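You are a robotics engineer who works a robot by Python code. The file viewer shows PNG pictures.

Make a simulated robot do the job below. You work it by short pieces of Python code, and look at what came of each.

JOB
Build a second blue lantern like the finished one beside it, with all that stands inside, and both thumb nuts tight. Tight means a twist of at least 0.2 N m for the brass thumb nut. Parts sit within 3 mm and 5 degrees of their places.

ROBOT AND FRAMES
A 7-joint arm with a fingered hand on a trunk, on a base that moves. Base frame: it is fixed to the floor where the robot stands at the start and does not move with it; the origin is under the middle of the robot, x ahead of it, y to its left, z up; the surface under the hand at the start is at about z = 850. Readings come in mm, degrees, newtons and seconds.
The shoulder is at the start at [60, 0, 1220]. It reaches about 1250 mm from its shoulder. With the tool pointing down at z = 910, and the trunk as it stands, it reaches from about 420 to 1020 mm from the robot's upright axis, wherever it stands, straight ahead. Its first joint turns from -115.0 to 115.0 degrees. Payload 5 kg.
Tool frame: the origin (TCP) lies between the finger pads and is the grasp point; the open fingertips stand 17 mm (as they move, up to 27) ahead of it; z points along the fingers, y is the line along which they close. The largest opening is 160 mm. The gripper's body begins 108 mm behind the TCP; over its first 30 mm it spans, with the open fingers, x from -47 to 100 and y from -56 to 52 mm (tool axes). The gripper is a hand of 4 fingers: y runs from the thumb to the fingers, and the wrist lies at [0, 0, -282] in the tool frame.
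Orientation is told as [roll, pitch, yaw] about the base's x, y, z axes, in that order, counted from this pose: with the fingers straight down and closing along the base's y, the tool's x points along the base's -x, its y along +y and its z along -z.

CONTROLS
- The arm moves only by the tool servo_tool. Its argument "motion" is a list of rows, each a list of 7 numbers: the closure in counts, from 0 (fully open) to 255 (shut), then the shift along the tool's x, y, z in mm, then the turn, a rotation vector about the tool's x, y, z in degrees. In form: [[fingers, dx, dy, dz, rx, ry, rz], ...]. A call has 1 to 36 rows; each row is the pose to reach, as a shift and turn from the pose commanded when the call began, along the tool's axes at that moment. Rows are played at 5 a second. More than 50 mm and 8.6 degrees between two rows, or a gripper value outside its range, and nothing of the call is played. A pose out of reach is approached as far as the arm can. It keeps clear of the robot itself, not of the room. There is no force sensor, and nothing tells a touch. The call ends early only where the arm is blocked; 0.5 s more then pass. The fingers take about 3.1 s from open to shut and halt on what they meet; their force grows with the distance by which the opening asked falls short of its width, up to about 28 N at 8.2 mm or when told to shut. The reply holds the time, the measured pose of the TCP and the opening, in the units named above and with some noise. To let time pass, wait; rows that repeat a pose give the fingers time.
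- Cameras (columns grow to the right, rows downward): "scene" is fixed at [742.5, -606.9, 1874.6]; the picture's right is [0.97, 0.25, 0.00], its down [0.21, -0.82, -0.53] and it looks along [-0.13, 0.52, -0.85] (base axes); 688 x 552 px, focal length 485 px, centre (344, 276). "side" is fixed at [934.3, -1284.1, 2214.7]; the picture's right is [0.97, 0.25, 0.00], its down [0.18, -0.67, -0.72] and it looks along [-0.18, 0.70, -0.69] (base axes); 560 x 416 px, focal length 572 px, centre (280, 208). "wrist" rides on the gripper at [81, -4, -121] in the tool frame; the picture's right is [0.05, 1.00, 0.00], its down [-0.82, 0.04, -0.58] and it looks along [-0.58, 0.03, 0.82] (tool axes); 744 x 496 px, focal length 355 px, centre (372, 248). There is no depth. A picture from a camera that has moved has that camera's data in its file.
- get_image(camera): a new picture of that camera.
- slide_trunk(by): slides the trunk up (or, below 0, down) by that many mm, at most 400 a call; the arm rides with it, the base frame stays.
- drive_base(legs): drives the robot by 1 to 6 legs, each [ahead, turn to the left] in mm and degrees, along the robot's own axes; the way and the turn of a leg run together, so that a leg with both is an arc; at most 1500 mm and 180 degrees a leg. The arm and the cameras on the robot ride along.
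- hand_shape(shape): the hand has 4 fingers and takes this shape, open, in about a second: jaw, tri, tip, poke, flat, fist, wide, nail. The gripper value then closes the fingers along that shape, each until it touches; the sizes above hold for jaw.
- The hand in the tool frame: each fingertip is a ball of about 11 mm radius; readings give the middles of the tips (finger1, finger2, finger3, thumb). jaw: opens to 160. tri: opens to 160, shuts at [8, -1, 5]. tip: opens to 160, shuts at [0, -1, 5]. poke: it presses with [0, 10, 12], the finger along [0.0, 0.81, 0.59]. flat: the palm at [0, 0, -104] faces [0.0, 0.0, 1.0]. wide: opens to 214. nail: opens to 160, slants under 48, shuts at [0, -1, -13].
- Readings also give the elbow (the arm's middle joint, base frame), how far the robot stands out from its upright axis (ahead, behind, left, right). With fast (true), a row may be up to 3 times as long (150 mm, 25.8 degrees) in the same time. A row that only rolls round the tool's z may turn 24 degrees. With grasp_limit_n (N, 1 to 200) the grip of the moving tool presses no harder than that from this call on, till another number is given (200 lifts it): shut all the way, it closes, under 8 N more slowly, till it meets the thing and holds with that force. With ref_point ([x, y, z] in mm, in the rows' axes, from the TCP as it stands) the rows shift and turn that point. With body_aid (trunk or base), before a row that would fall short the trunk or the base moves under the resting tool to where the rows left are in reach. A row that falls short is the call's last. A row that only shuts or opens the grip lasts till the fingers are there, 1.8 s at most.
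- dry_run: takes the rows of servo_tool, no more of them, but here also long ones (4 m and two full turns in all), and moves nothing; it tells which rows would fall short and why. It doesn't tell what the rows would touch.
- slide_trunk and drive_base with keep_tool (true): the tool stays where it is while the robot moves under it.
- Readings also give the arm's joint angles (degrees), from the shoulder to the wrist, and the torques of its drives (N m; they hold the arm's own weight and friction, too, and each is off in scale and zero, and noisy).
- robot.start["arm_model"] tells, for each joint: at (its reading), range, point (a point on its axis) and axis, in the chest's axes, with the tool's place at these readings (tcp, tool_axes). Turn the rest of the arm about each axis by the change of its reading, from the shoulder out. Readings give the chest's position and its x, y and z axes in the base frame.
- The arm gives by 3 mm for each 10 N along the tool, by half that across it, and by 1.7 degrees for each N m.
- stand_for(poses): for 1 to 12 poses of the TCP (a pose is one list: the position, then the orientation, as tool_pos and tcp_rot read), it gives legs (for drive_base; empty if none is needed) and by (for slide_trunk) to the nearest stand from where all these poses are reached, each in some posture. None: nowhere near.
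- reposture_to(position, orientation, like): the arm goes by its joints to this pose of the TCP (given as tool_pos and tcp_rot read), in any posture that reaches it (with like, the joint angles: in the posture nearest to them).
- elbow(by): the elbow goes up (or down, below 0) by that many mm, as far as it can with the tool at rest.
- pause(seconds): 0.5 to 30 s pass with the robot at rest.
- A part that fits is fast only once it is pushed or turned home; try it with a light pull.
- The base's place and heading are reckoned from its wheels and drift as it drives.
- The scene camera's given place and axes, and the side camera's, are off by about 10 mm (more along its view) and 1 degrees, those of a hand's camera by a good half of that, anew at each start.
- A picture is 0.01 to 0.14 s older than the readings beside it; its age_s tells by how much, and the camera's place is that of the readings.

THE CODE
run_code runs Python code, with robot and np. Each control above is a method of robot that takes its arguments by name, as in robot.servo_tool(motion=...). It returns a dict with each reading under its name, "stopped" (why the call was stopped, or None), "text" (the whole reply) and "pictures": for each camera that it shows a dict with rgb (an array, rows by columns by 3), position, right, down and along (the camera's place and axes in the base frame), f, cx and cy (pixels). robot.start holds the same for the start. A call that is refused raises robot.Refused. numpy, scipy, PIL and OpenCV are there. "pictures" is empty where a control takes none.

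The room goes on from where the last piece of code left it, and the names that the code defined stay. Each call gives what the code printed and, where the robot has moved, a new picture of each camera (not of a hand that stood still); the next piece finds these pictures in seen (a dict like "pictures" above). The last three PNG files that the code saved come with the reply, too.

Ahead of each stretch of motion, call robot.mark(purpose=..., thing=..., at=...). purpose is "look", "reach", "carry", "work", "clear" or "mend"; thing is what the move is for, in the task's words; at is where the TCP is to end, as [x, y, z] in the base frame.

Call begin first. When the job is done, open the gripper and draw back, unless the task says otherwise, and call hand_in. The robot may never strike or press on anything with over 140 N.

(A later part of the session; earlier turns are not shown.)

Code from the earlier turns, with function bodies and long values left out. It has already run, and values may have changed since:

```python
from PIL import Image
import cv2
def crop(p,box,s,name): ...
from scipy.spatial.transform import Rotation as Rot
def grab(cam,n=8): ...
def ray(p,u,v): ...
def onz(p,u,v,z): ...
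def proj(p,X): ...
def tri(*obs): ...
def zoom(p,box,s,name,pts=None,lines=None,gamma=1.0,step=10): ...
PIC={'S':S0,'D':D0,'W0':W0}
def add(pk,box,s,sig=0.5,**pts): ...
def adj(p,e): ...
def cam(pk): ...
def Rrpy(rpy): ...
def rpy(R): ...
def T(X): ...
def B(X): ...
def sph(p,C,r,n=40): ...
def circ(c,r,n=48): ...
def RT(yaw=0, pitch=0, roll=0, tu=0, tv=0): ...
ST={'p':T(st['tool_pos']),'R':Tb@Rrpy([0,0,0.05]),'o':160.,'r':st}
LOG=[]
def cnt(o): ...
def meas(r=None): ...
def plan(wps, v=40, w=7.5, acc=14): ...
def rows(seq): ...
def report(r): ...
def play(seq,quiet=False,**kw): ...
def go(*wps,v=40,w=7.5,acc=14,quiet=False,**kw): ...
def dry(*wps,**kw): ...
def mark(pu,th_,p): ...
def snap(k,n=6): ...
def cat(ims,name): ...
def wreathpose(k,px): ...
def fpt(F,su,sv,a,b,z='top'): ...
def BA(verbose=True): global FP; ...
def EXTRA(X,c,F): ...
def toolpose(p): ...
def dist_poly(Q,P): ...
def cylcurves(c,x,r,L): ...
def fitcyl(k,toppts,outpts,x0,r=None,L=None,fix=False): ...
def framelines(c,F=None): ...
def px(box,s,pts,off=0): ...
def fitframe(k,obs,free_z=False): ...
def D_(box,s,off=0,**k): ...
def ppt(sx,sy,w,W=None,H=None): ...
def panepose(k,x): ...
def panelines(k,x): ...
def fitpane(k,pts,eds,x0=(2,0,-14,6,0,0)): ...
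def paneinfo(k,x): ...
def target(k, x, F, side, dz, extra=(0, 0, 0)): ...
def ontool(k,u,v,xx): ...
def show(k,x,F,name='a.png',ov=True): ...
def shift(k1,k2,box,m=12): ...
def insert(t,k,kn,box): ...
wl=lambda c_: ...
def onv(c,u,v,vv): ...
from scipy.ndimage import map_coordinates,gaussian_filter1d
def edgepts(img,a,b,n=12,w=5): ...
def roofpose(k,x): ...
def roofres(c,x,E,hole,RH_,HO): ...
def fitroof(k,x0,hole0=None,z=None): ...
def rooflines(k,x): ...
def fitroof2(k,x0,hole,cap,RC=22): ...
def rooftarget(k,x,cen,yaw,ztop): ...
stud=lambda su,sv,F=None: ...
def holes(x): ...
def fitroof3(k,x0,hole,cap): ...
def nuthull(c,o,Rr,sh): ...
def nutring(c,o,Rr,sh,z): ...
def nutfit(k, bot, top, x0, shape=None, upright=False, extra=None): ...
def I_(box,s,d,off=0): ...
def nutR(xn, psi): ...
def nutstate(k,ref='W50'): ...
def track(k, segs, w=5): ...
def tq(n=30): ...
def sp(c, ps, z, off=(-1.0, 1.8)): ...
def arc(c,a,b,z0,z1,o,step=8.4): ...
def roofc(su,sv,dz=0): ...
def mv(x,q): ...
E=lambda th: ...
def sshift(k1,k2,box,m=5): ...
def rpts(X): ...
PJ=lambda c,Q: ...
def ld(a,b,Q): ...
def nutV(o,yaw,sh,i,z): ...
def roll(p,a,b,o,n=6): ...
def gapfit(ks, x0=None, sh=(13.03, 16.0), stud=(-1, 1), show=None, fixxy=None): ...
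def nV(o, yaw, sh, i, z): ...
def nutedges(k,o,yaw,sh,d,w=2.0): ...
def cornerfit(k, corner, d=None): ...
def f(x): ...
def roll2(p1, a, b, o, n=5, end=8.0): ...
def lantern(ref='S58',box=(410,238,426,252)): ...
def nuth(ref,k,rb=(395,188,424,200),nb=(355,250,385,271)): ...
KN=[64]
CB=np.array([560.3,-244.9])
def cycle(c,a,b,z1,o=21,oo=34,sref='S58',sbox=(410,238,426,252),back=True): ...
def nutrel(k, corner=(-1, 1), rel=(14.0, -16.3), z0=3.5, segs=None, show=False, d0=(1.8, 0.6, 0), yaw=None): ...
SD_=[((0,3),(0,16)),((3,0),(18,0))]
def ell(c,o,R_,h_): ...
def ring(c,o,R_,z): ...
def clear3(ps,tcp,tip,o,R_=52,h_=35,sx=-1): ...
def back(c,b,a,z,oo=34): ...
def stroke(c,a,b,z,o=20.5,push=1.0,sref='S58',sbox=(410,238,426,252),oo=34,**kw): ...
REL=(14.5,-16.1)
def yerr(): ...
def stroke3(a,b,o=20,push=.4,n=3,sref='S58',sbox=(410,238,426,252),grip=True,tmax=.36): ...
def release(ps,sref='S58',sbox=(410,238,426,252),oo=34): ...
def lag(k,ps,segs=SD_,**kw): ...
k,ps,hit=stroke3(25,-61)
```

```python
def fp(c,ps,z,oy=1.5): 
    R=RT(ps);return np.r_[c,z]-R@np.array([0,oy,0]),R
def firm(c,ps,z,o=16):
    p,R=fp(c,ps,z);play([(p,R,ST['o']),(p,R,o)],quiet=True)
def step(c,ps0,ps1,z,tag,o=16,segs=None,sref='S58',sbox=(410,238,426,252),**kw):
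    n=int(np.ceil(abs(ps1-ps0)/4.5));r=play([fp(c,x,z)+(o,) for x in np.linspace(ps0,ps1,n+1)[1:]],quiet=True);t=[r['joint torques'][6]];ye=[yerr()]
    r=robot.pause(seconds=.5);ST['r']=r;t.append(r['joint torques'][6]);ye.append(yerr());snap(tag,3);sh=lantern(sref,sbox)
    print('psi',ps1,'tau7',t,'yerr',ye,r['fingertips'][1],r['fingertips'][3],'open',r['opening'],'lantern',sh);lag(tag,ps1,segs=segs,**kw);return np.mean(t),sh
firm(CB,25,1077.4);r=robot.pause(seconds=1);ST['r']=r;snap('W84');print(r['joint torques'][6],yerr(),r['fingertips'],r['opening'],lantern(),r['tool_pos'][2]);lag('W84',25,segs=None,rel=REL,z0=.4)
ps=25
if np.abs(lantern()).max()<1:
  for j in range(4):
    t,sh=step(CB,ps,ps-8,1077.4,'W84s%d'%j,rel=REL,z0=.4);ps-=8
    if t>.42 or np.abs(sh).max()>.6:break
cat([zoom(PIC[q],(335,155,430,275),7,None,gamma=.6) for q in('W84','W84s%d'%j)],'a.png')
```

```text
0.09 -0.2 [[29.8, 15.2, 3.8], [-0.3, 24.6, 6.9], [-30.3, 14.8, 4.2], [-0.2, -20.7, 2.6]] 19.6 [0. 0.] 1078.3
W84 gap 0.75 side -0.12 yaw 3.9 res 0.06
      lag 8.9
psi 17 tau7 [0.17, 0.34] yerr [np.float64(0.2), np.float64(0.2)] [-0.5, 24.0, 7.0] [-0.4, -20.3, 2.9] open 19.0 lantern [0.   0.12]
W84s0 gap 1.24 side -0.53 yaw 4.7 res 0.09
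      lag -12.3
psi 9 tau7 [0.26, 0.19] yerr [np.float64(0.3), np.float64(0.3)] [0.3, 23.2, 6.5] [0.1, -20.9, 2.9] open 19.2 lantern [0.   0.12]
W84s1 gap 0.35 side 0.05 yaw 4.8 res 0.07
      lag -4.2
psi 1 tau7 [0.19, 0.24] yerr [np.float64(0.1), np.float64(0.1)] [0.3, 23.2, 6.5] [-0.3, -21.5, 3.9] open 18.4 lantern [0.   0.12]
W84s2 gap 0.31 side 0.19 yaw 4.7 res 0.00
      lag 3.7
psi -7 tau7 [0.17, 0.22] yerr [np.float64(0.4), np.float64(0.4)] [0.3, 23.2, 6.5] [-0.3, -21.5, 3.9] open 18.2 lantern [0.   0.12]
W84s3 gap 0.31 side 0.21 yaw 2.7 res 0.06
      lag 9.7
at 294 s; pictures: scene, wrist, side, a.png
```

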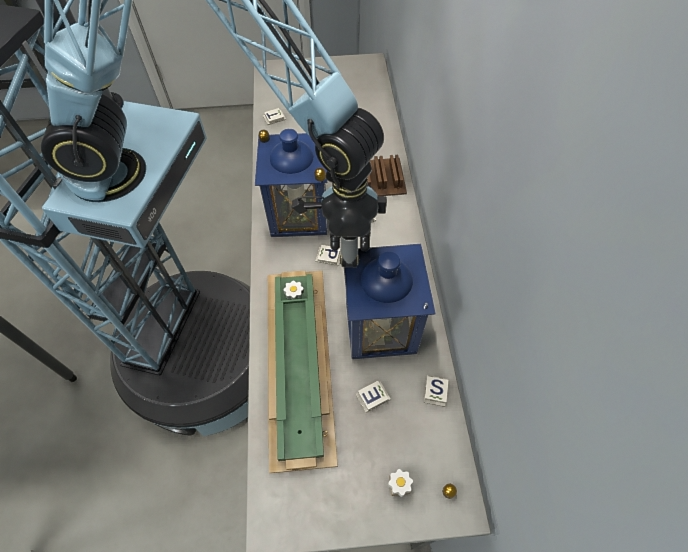

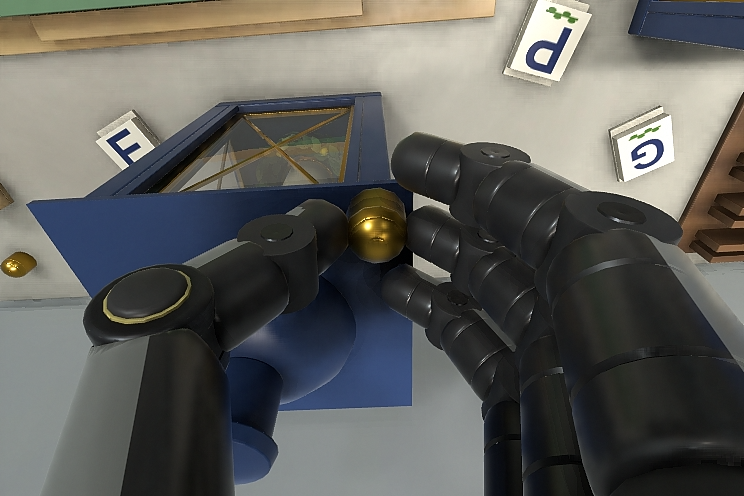

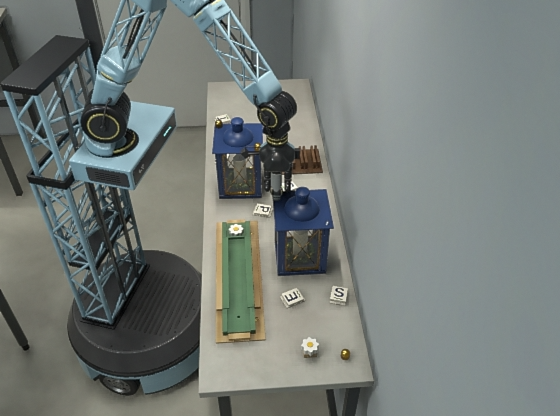

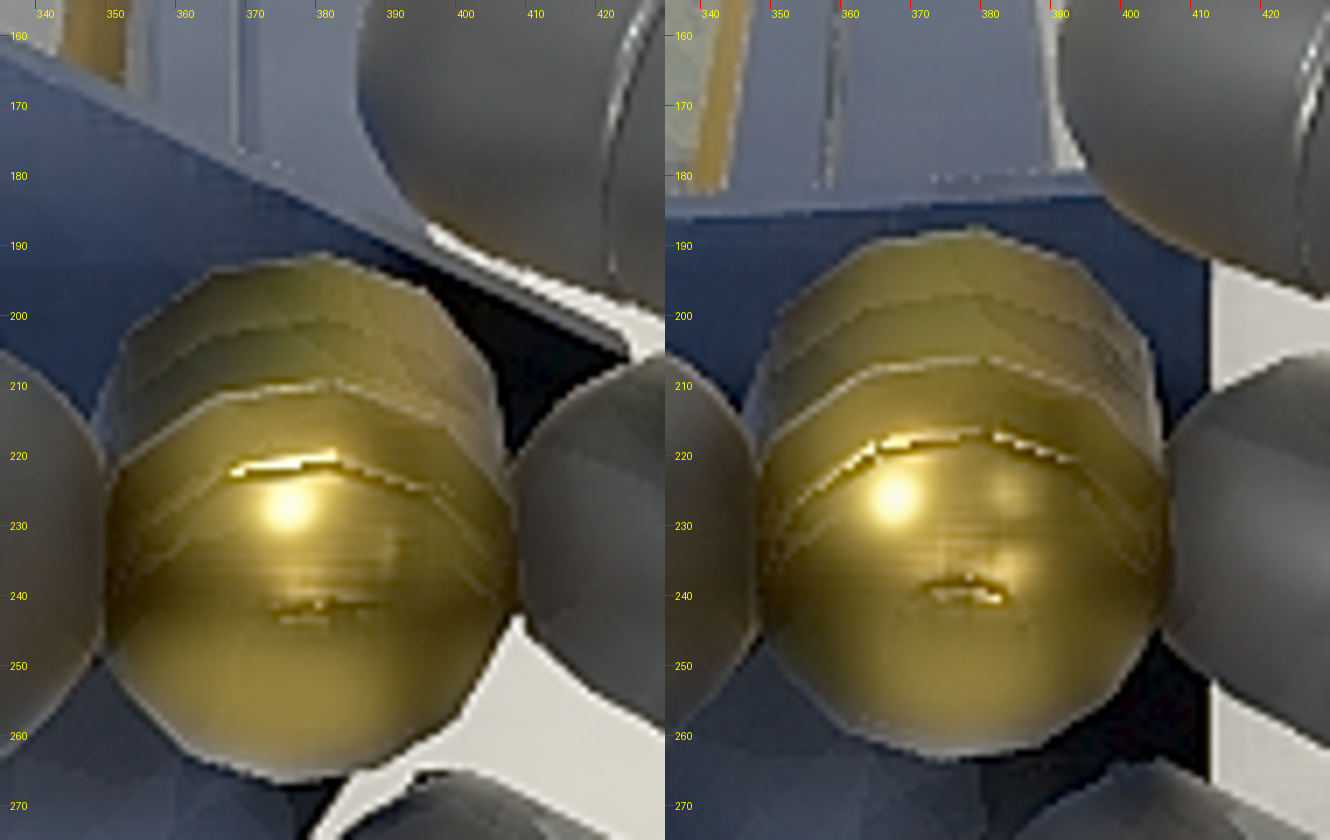

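```python
r=play([(ST['p'],ST['R'],0)],quiet=True);print(r['time'],r['fingertips'],r['opening'],lantern(),r['joint torques'])
r=robot.pause(seconds=1);ST['r']=r;print(r['time'],r['fingertips'],r['opening'],lantern(),r['joint torques'],meas()[0]-ST['p'])
snap('W85');lag('W85',-7,segs=None,rel=REL,z0=.4)
cat([zoom(PIC[q],(320,140,450,300),5,None,gamma=.6) for q in('W84s3','W85')],'a.png')
```

```text
294.4 [[29.9, 5.8, 1.2], [0.6, 24.0, 7.2], [-29.5, 5.8, 1.2], [-0.2, -17.9, 2.7]] 15.6 [0.   0.12] [-0.4, -35.09, -4.7, -13.32, 0.13, 1.74, 0.23]
295.4 [[29.9, 5.8, 1.2], [0.6, 24.0, 7.2], [-29.5, 5.8, 1.2], [-0.2, -17.9, 2.7]] 15.1 [0.   0.12] [-0.33, -33.7, -3.17, -12.4, 0.21, 1.63, 0.19] [-0.04 -2.52  0.2 ]
W85 gap 0.45 side -0.49 yaw 0.4 res 0.53
      lag 7.4
at 295 s; pictures: scene, wrist, side, a.png
```

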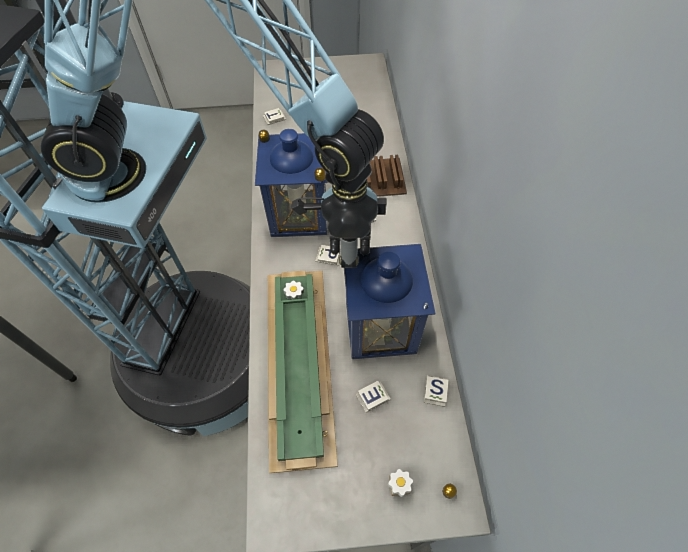

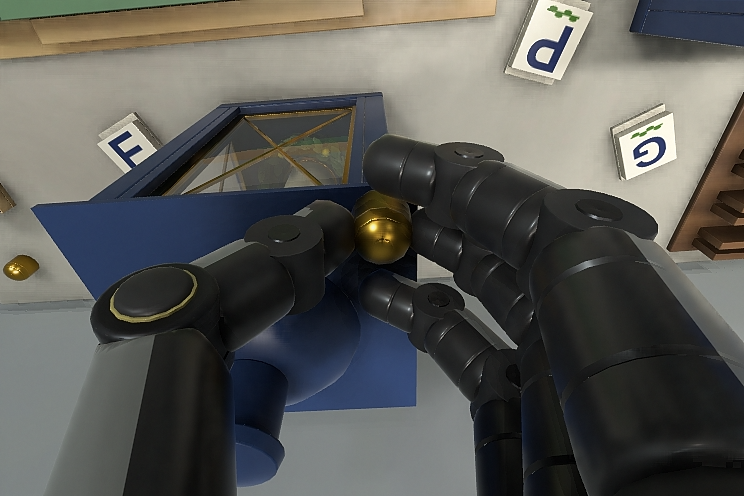

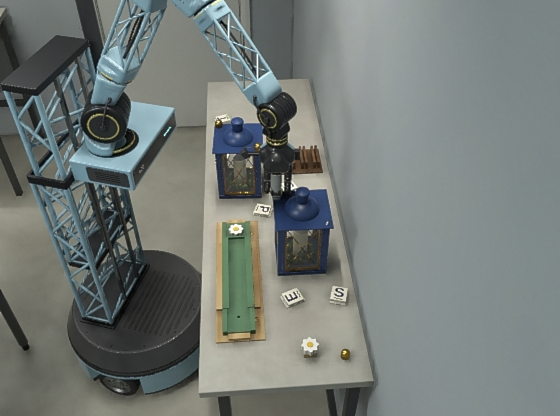

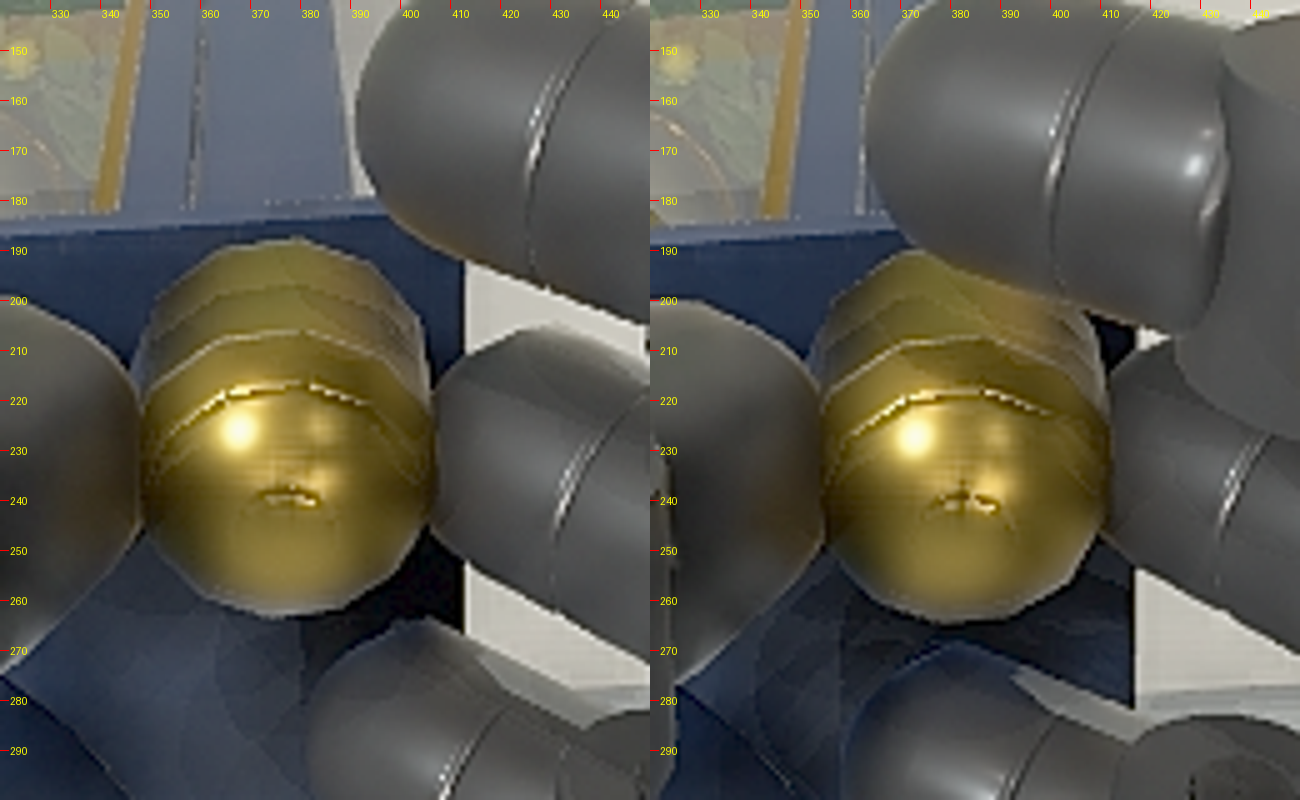

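```python
def step2(c,ps0,ps1,z,tag,oy=3.5,sref='S58',sbox=(410,238,426,252),npause=1):
    n=int(np.ceil(abs(ps1-ps0)/4.1));r=play([fp(c,x,z,oy)+(0,) for x in np.linspace(ps0,ps1,n+1)[1:]],quiet=True);t=[r['joint torques'][6]];ye=[float(yerr())]
    for i in range(npause):r=robot.pause(seconds=.5);ST['r']=r;t.append(r['joint torques'][6]);ye.append(float(yerr()))
    snap(tag,3);sh=lantern(sref,sbox)
    print('psi',ps1,'tau7',t,'yerr',ye,r['fingertips'][1],r['fingertips'][3],'open',r['opening'],'lantern',sh,'tau6',r['joint torques'][5]);return np.mean(t),sh
ps=-7;tags=[]
for j,q in enumerate((-13,-21,-29,-37)):
    t,sh=step2(CB,ps,q,1077.8,'W85s%d'%j);ps=q;tags.append('W85s%d'%j)
    if t>.5 or np.abs(sh).max()>.6:break
cat([zoom(PIC[q],(345,180,420,275),5,None,gamma=.6) for q in['W85']+tags],'a.png')
```

```text
psi -13 tau7 [0.22, 0.25] yerr [0.0, 0.0] [-0.7, 25.4, 6.6] [-0.2, -16.4, 2.8] open 14.3 lantern [0.12 0.25] tau6 1.05
psi -21 tau7 [0.41, 0.43] yerr [0.3, 0.4] [0.1, 26.0, 7.4] [-0.2, -16.4, 2.8] open 13.7 lantern [0.25 0.62] tau6 0.97
at 298 s; pictures: scene, wrist, side, a.png
```

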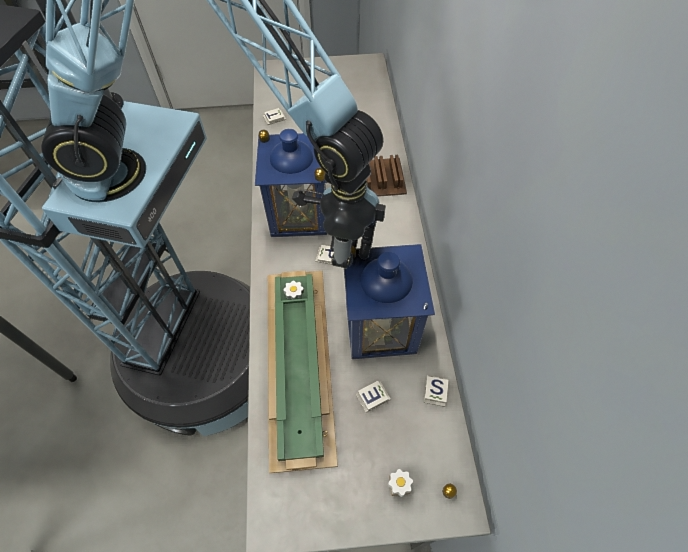

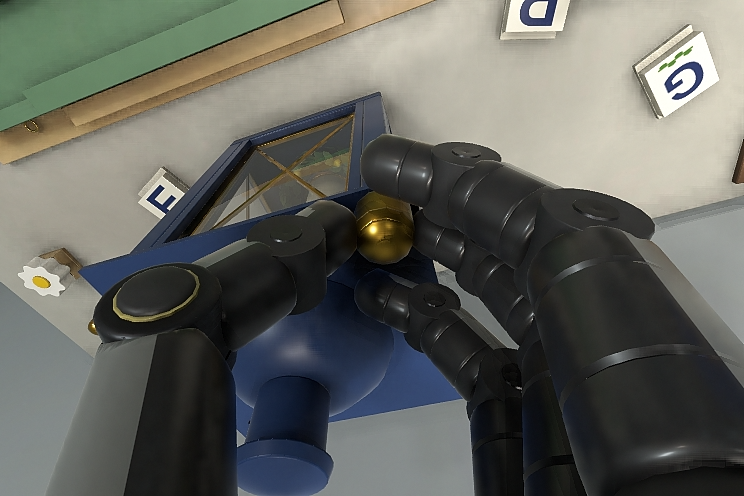

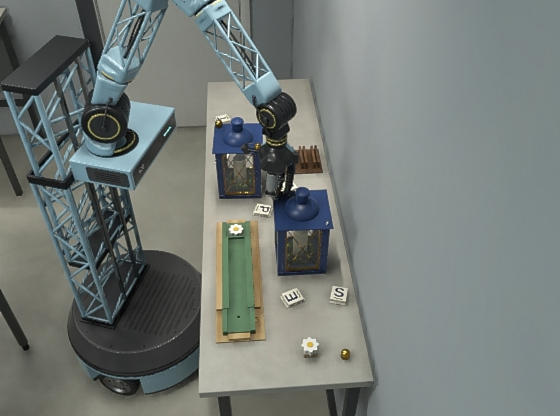

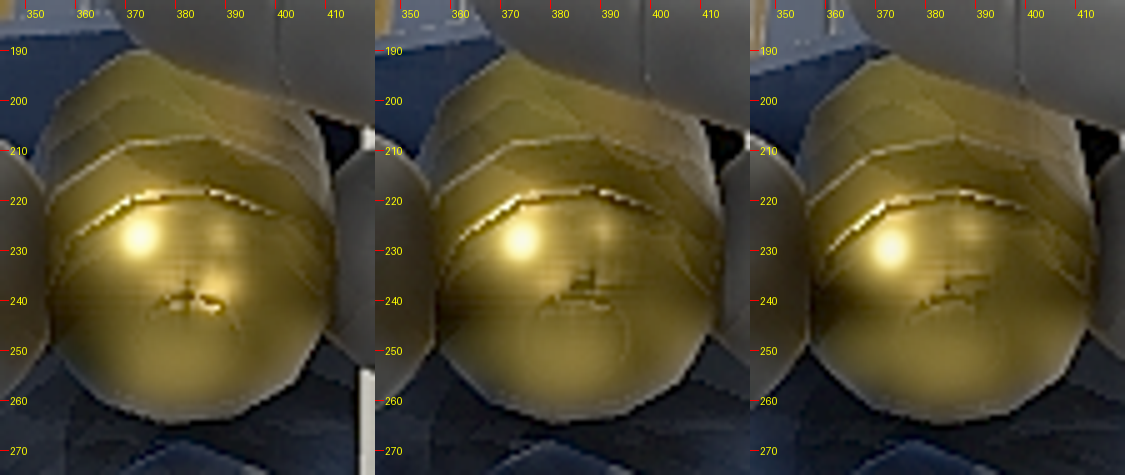

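```python
PIC['S85']=grab('scene',10);PIC['D85']=grab('side',8)
BX=dict(FLroof=(410,238,426,252),FRroof=(428,306,440,318),stud=(421,300,430,311),knob=(376,250,402,272),NRroof=(344,314,356,326),baseNR=(346,350,360,364),baseFR=(410,346,422,358),pane=(365,325,405,350))
def lrep(a,b):
    for n,bx in BX.items():print(n,np.array(sshift(a,b,bx),float),end='; ')
    print()
lrep('S83','S85')
cat([zoom(PIC[k],(330,230,450,370),6,None,gamma=.7) for k in('S83','S85')],'a.png')
```

```text
FLroof [0.12 0.5  0.99]; FRroof [-0.38  0.62  0.98]; stud [0.   0.12 0.98]; knob [-0.25  0.38  0.86]; NRroof [ 0.   -0.12  1.  ]; baseNR [0. 0. 1.]; baseFR [0. 0. 1.]; pane [0.   0.   0.96];
at 298 s; pictures: a.png
```

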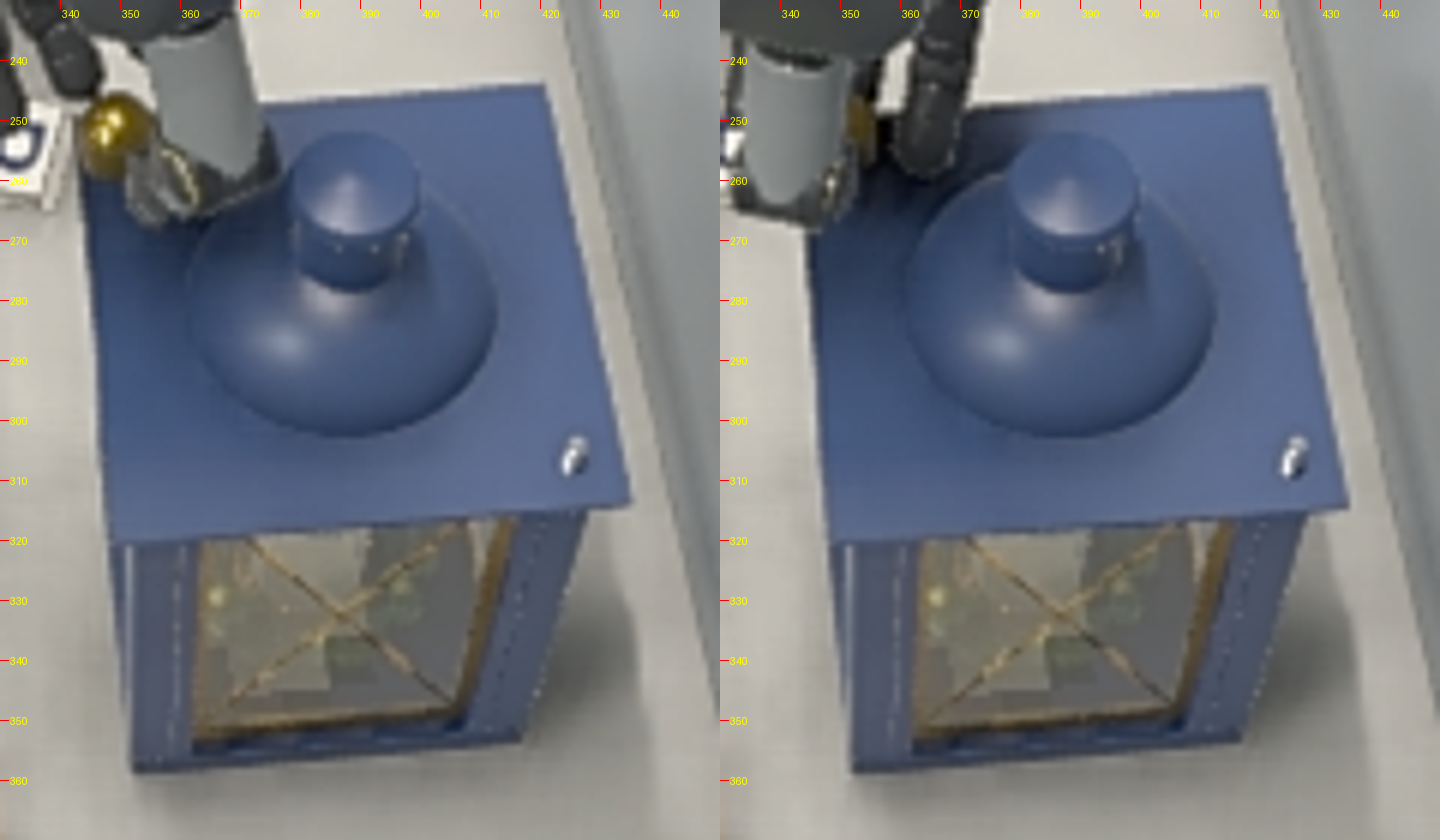

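```python
t,sh=step2(CB,-21,-28,1077.8,'W85s2',oy=4.2,sref='S85',sbox=BX['baseFR'],npause=2);tags.append('W85s2');ps=-28
if t<.47 and np.abs(sh).max()<.5:
    t,sh=step2(CB,-28,-36,1077.8,'W85s3',oy=4.2,sref='S85',sbox=BX['baseFR'],npause=2);tags.append('W85s3');ps=-36
PIC['S86']=grab('scene',8);lrep('S83','S86')
cat([zoom(PIC[q],(345,180,420,275),5,None,gamma=.6) for q in tags],'a.png')
```

```text
psi -28 tau7 [0.49, 0.69, 0.64] yerr [0.7, 0.8, 0.8] [0.1, 26.0, 7.4] [-0.2, -16.4, 2.8] open 12.9 lantern [0. 0.] tau6 -0.77
FLroof [0.12 0.62 0.99]; FRroof [-0.5   0.88  0.98]; stud [0.   0.12 0.98]; knob [-0.12  0.38  0.89]; NRroof [ 0.   -0.12  1.  ]; baseNR [0. 0. 1.]; baseFR [0. 0. 1.]; pane [0.   0.   0.96];
at 300 s; pictures: scene, wrist, side, a.png
```

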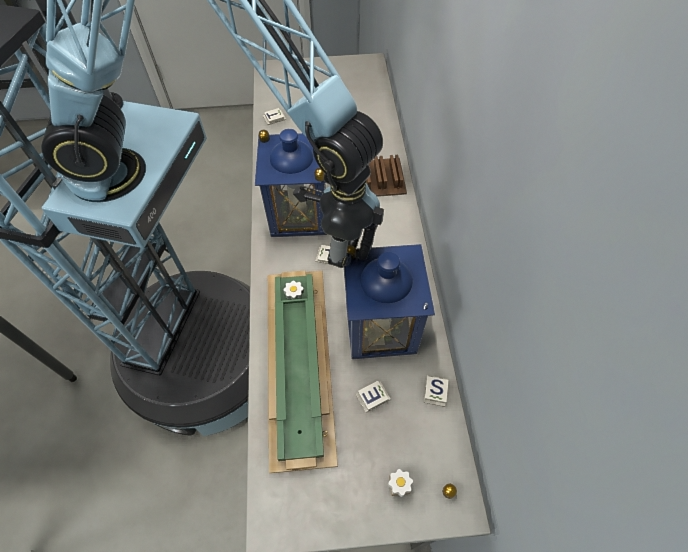

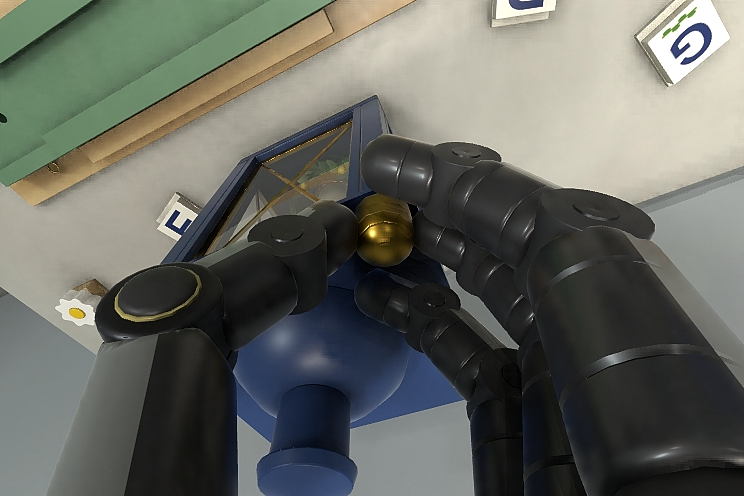

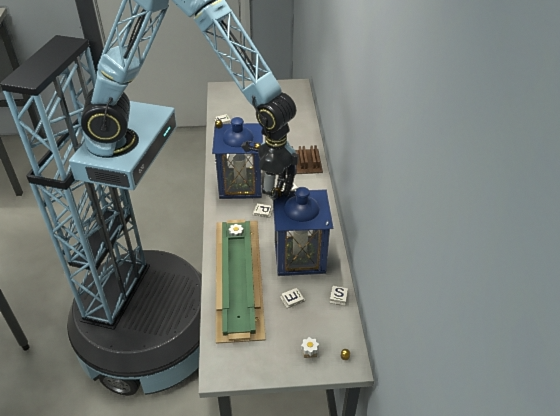

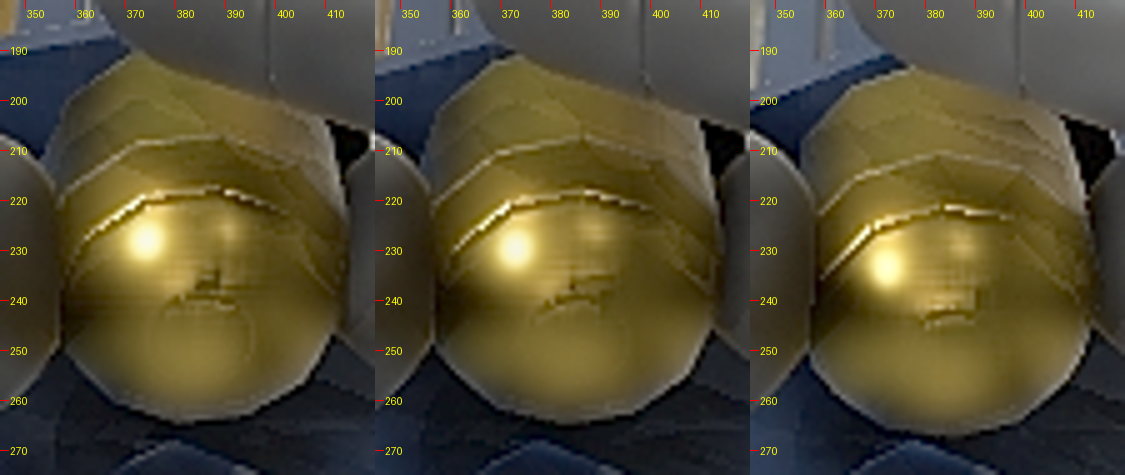

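```python
mark('clear','thumb nut',np.r_[CB,1160])
s=[fp(CB,-28,1078.0,oy)+(o,) for oy,o in((3.8,8),(3.2,14),(2.4,18),(1.6,21),(1.0,24),(.5,28))];s.append(s[-1][:2]+(44,))
r=play(s);print(r['fingertips']);PIC['S87']=grab('scene',6);lrep('S86','S87');snap('W86');lag('W86',-28,segs=[((0,3),(0,16)),((2,0),(12,0))],rel=REL,z0=.4)
# nut 2 and its surroundings
for k in('S0','S87'):print(k)
cat([zoom(PIC['S87'],(380,450,500,530),7,None,gamma=.8),zoom(PIC['W84s3'],(0,230,80,310),7,None,gamma=.8)],'a.png')
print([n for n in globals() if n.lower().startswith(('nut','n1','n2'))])
```

```text
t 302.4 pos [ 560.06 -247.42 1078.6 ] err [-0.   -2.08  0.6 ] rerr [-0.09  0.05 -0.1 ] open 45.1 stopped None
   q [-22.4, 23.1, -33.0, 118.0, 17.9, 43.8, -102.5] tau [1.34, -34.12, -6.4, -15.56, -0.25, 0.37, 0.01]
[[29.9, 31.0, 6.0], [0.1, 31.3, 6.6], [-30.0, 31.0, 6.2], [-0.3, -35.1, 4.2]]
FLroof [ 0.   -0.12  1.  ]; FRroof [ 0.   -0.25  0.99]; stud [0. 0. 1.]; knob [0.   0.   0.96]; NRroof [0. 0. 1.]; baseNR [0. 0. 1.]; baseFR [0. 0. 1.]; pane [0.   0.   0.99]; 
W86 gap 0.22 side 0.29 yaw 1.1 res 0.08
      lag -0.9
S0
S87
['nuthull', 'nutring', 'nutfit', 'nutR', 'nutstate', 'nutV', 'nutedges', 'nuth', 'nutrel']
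at 302 s; pictures: scene, wrist, side, a.png
```

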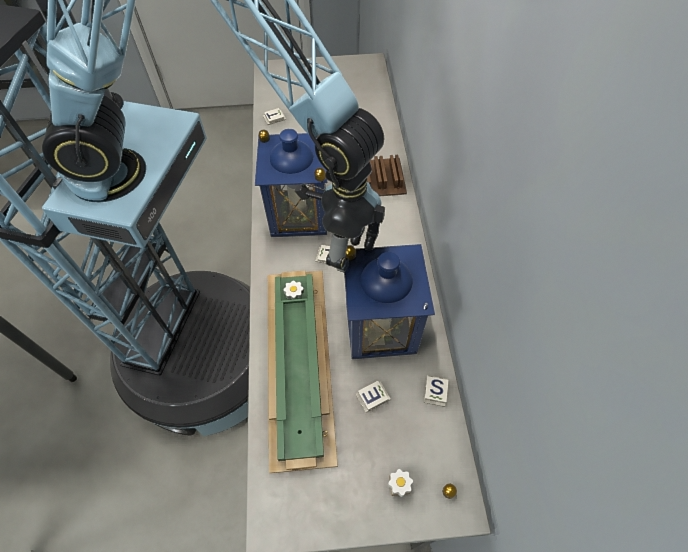

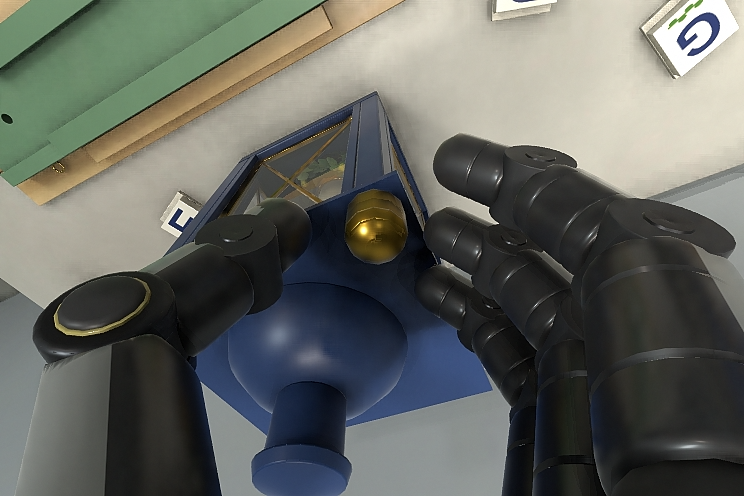

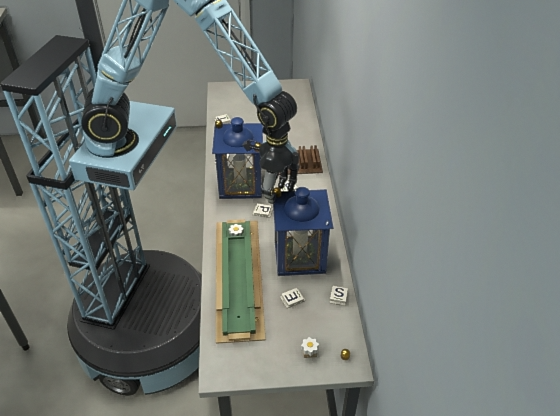

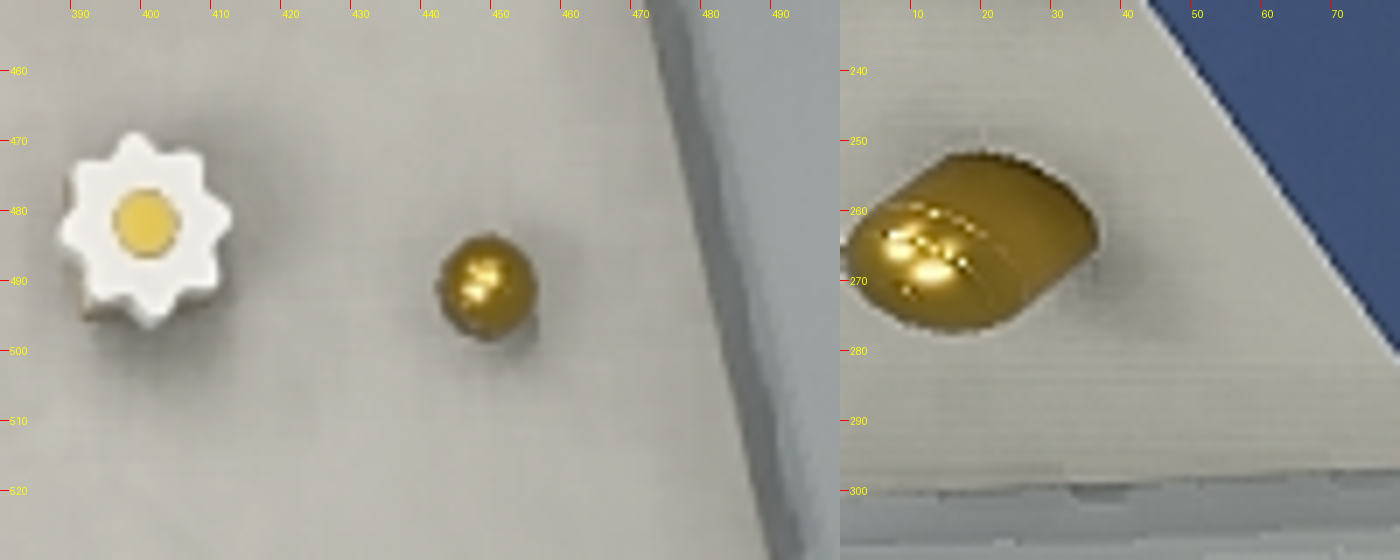

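```python
ks=['W84s2','W84s3','W85','W85s0','W85s1','W85s2','W86']
def topfit(k):
    c=cam(k);g=cv2.GaussianBlur(PIC[k]['rgb'].astype(np.float32)[...,:2].mean(2),(0,0),.7)
    o=np.r_[559.8,-247.3,1059.6];pc=T(c['position']);v=(pc-o)[:2];v/=np.linalg.norm(v);best=[]
    for y in np.arange(0,30,.5):
        fs=[i for i in range(12) if ((nV(o,y,(1,0),i,0)+nV(o,y,(1,0),i+1,0))/2-o)[:2]@v>-.0]
        Q=np.array([nV(o,y,(13,16),i,1)*(1-t)+t*nV(o,y,(13,16),i+1,1) for i in fs for t in np.linspace(0,1,12)]);m=((Q-o)[:,:2]@v)>7.5;P=PJ(c,Q[m])
        D=np.array(np.meshgrid(np.arange(-8,8.1,.25),np.arange(-7,7.1,.25))).reshape(2,-1).T
        S=lambda e:map_coordinates(g,((P[None]+D[:,None]+[0,e]-.5)[...,::-1]).reshape(-1,2).T,order=1).reshape(len(D),-1)
        sc=np.sqrt(np.clip(2*S(0)-S(-1.6)-S(1.6),0,None));sc=sc.mean(1)-.5*sc.std(1);sc[np.abs((P[:,1].min()+D[:,1])-208.5)>4.5]=-9;j=sc.argmax();best.append((sc[j],y,D[j],P+D[j]))
    b=max(best,key=lambda t:t[0]);print(k,'yaw',b[1],b[2],round(b[0],2));return b[3]
ims=[zoom(PIC[k],(350,195,415,235),7,None,gamma=.7,pts=topfit(k)[::6]) for k in ks]
cat(ims[:4],'a.png');cat(ims[4:],'b.png')
```

```text
W84s2 yaw 4.0 [1.  3.5] 4.34
W84s3 yaw 3.0 [0.25 3.  ] 4.07
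W85 yaw 0.0 [2.5 3. ] 3.8
W85s0 yaw 29.5 [-0.25  3.5 ] 3.15
W85s1 yaw 24.0 [3.25 2.  ] 3.16
W85s2 yaw 23.5 [-1.25  1.5 ] 3.57
W86 yaw 22.5 [3.25 2.5 ] 3.89
at 302 s; pictures: a.png, b.png
```

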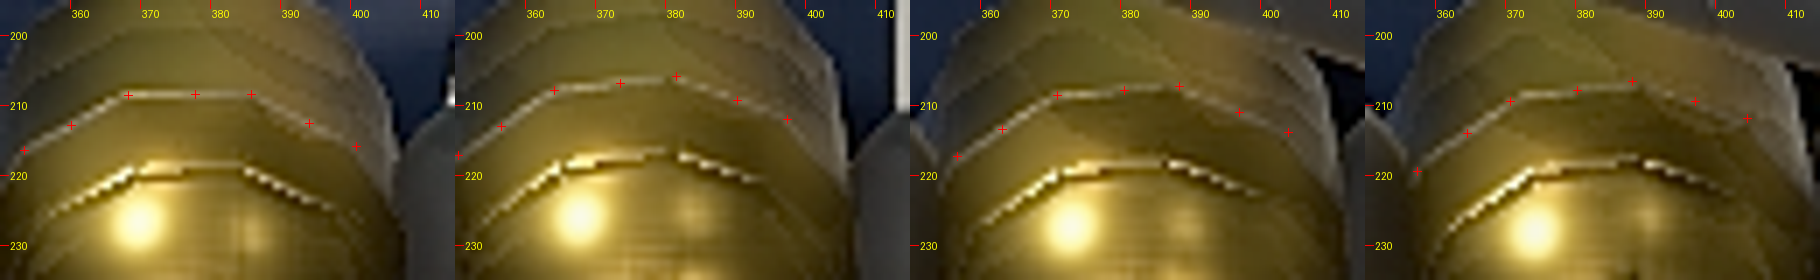

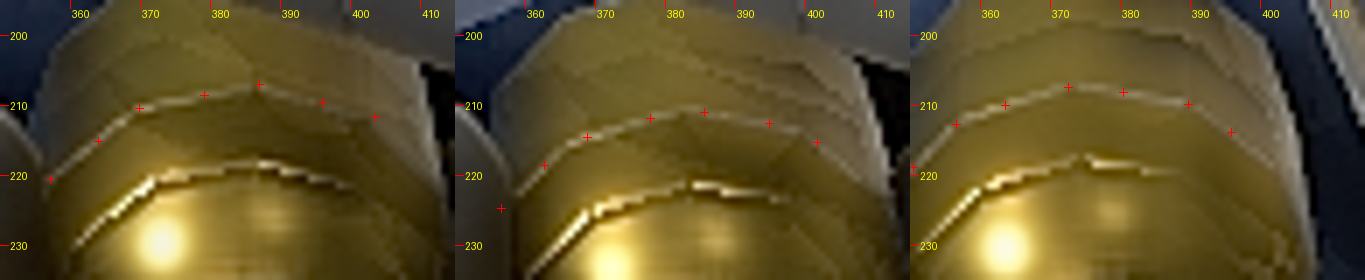

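```python
N2=np.array([713,-681,850.8])
ims=[zoom(PIC['S87'],(425,470,505,520),8,None,gamma=.8,lines=[nuthull(cam('S87'),N2,np.eye(3),(13,16,9.5))]+[PJ(cam('S87'),[(u,-600,850.8),(u,-760,850.8)]) for u in(780,790,800)]),
zoom(PIC['W84s3'],(0,240,80,310),8,None,gamma=.8,lines=[nuthull(cam('W84s3'),N2,np.eye(3),(13,16,9.5))]+[PJ(cam('W84s3'),[(u,-500,850.8),(u,-760,850.8)]) for u in(780,790,800)])]
cat(ims,'a.png')
c=cam('W86');zoom(PIC['W86'],(600,150,744,260),7,'b.png',gamma=.8,lines=[PJ(c,[(u,-150,850.8),(u,100,850.8)]) for u in(780,790,800)])
way=[dict(p=ST['p']+[0,0,100],r=40),dict(p=[650,-520,1180],R=RT(0),o=40,r=90),dict(p=[705,-680,990],R=RT(5),r=40),dict(p=[713,-680,915])]
dry(*way,dict(p=[713,-680,868.5]));
```

```text
22 every row is in reach
fingertips at the last pose, as now bent (base frame): [[855.0, -397.0, 862.0], [883.0, -385.0, 862.0], [910.0, -373.0, 862.0], [909.0, -443.0, 865.0]]
at 302 s; pictures: scene, wrist, side, a.png, b.png
```

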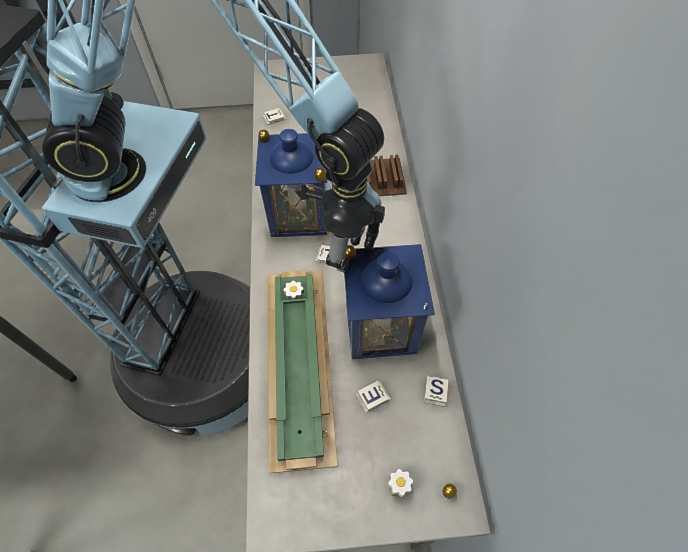

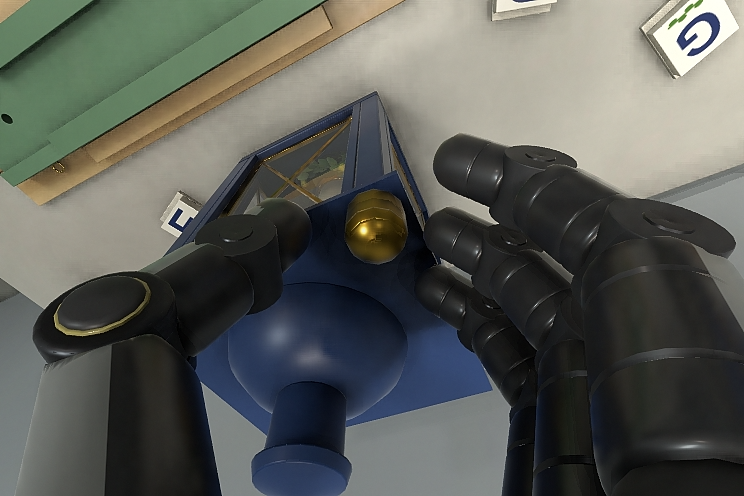

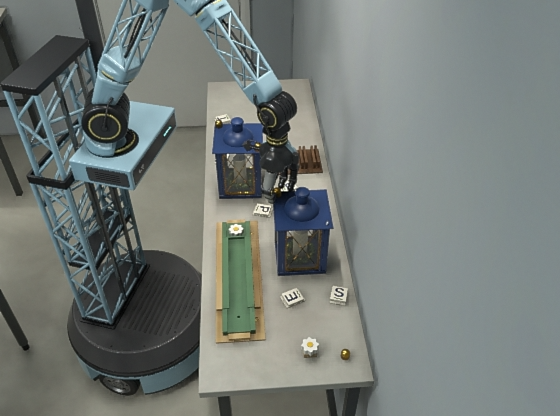

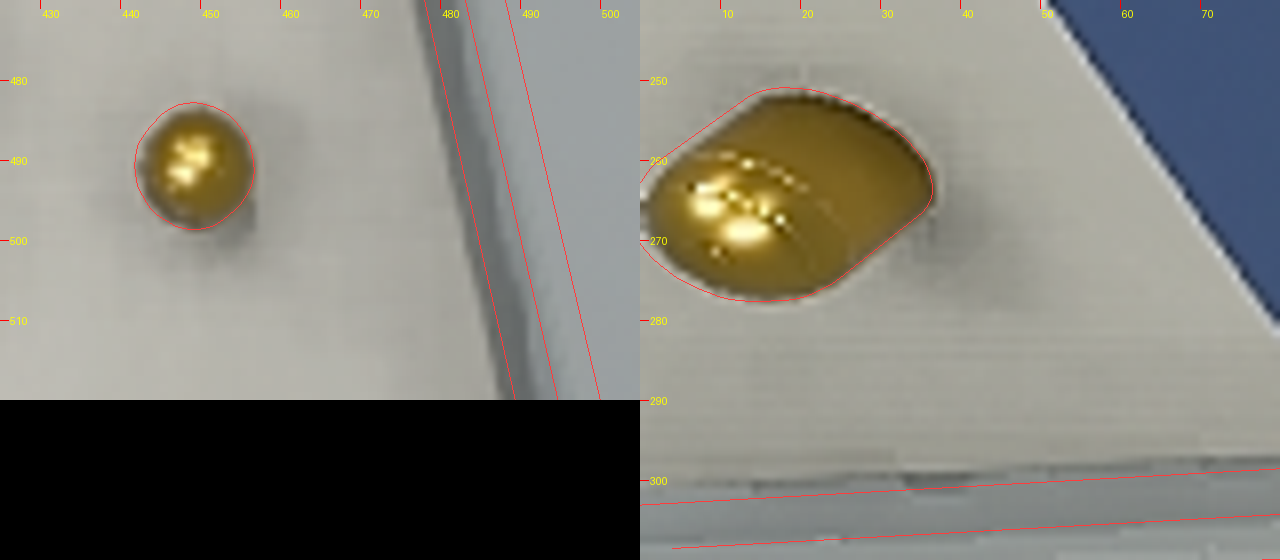

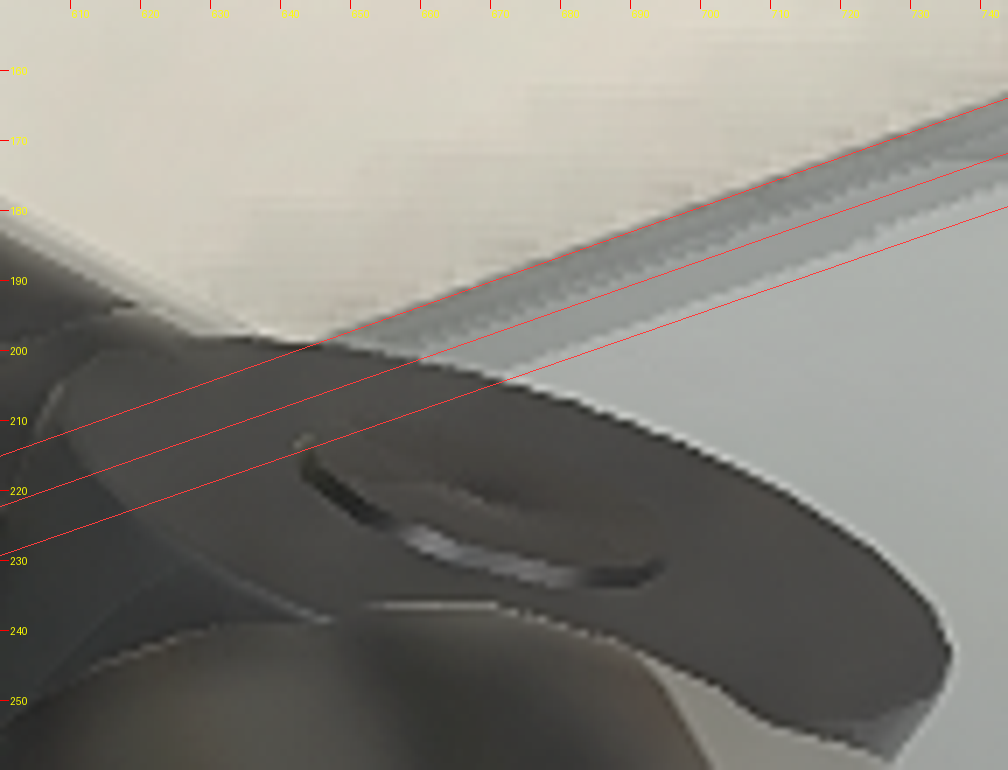

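```python
PIC['D87']=grab('side',8)
def wl(c):return [PJ(c,[(u,v,0) for v in np.linspace(-900,2000,30)]) for u in(770,790,810)]
cat([zoom(PIC['D87'],(330,350,400,416),9,None,gamma=.6,lines=wl(cam('D87'))),zoom(PIC['D87'],(260,10,330,100),9,None,gamma=.6,lines=wl(cam('D87')))],'a.png')
cat([zoom(PIC['S87'],(380,500,520,552),6,None,gamma=.6,lines=wl(cam('S87'))),zoom(PIC['S87'],(320,0,400,70),9,None,gamma=.6,lines=wl(cam('S87')))],'b.png')
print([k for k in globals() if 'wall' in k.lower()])
Image.fromarray((255*(PIC['D87']['rgb']/255.)**.6).astype(np.uint8)).resize((1120,832),Image.BICUBIC).save('c.png')
```

```text
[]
at 302 s; pictures: a.png, b.png, c.png
```

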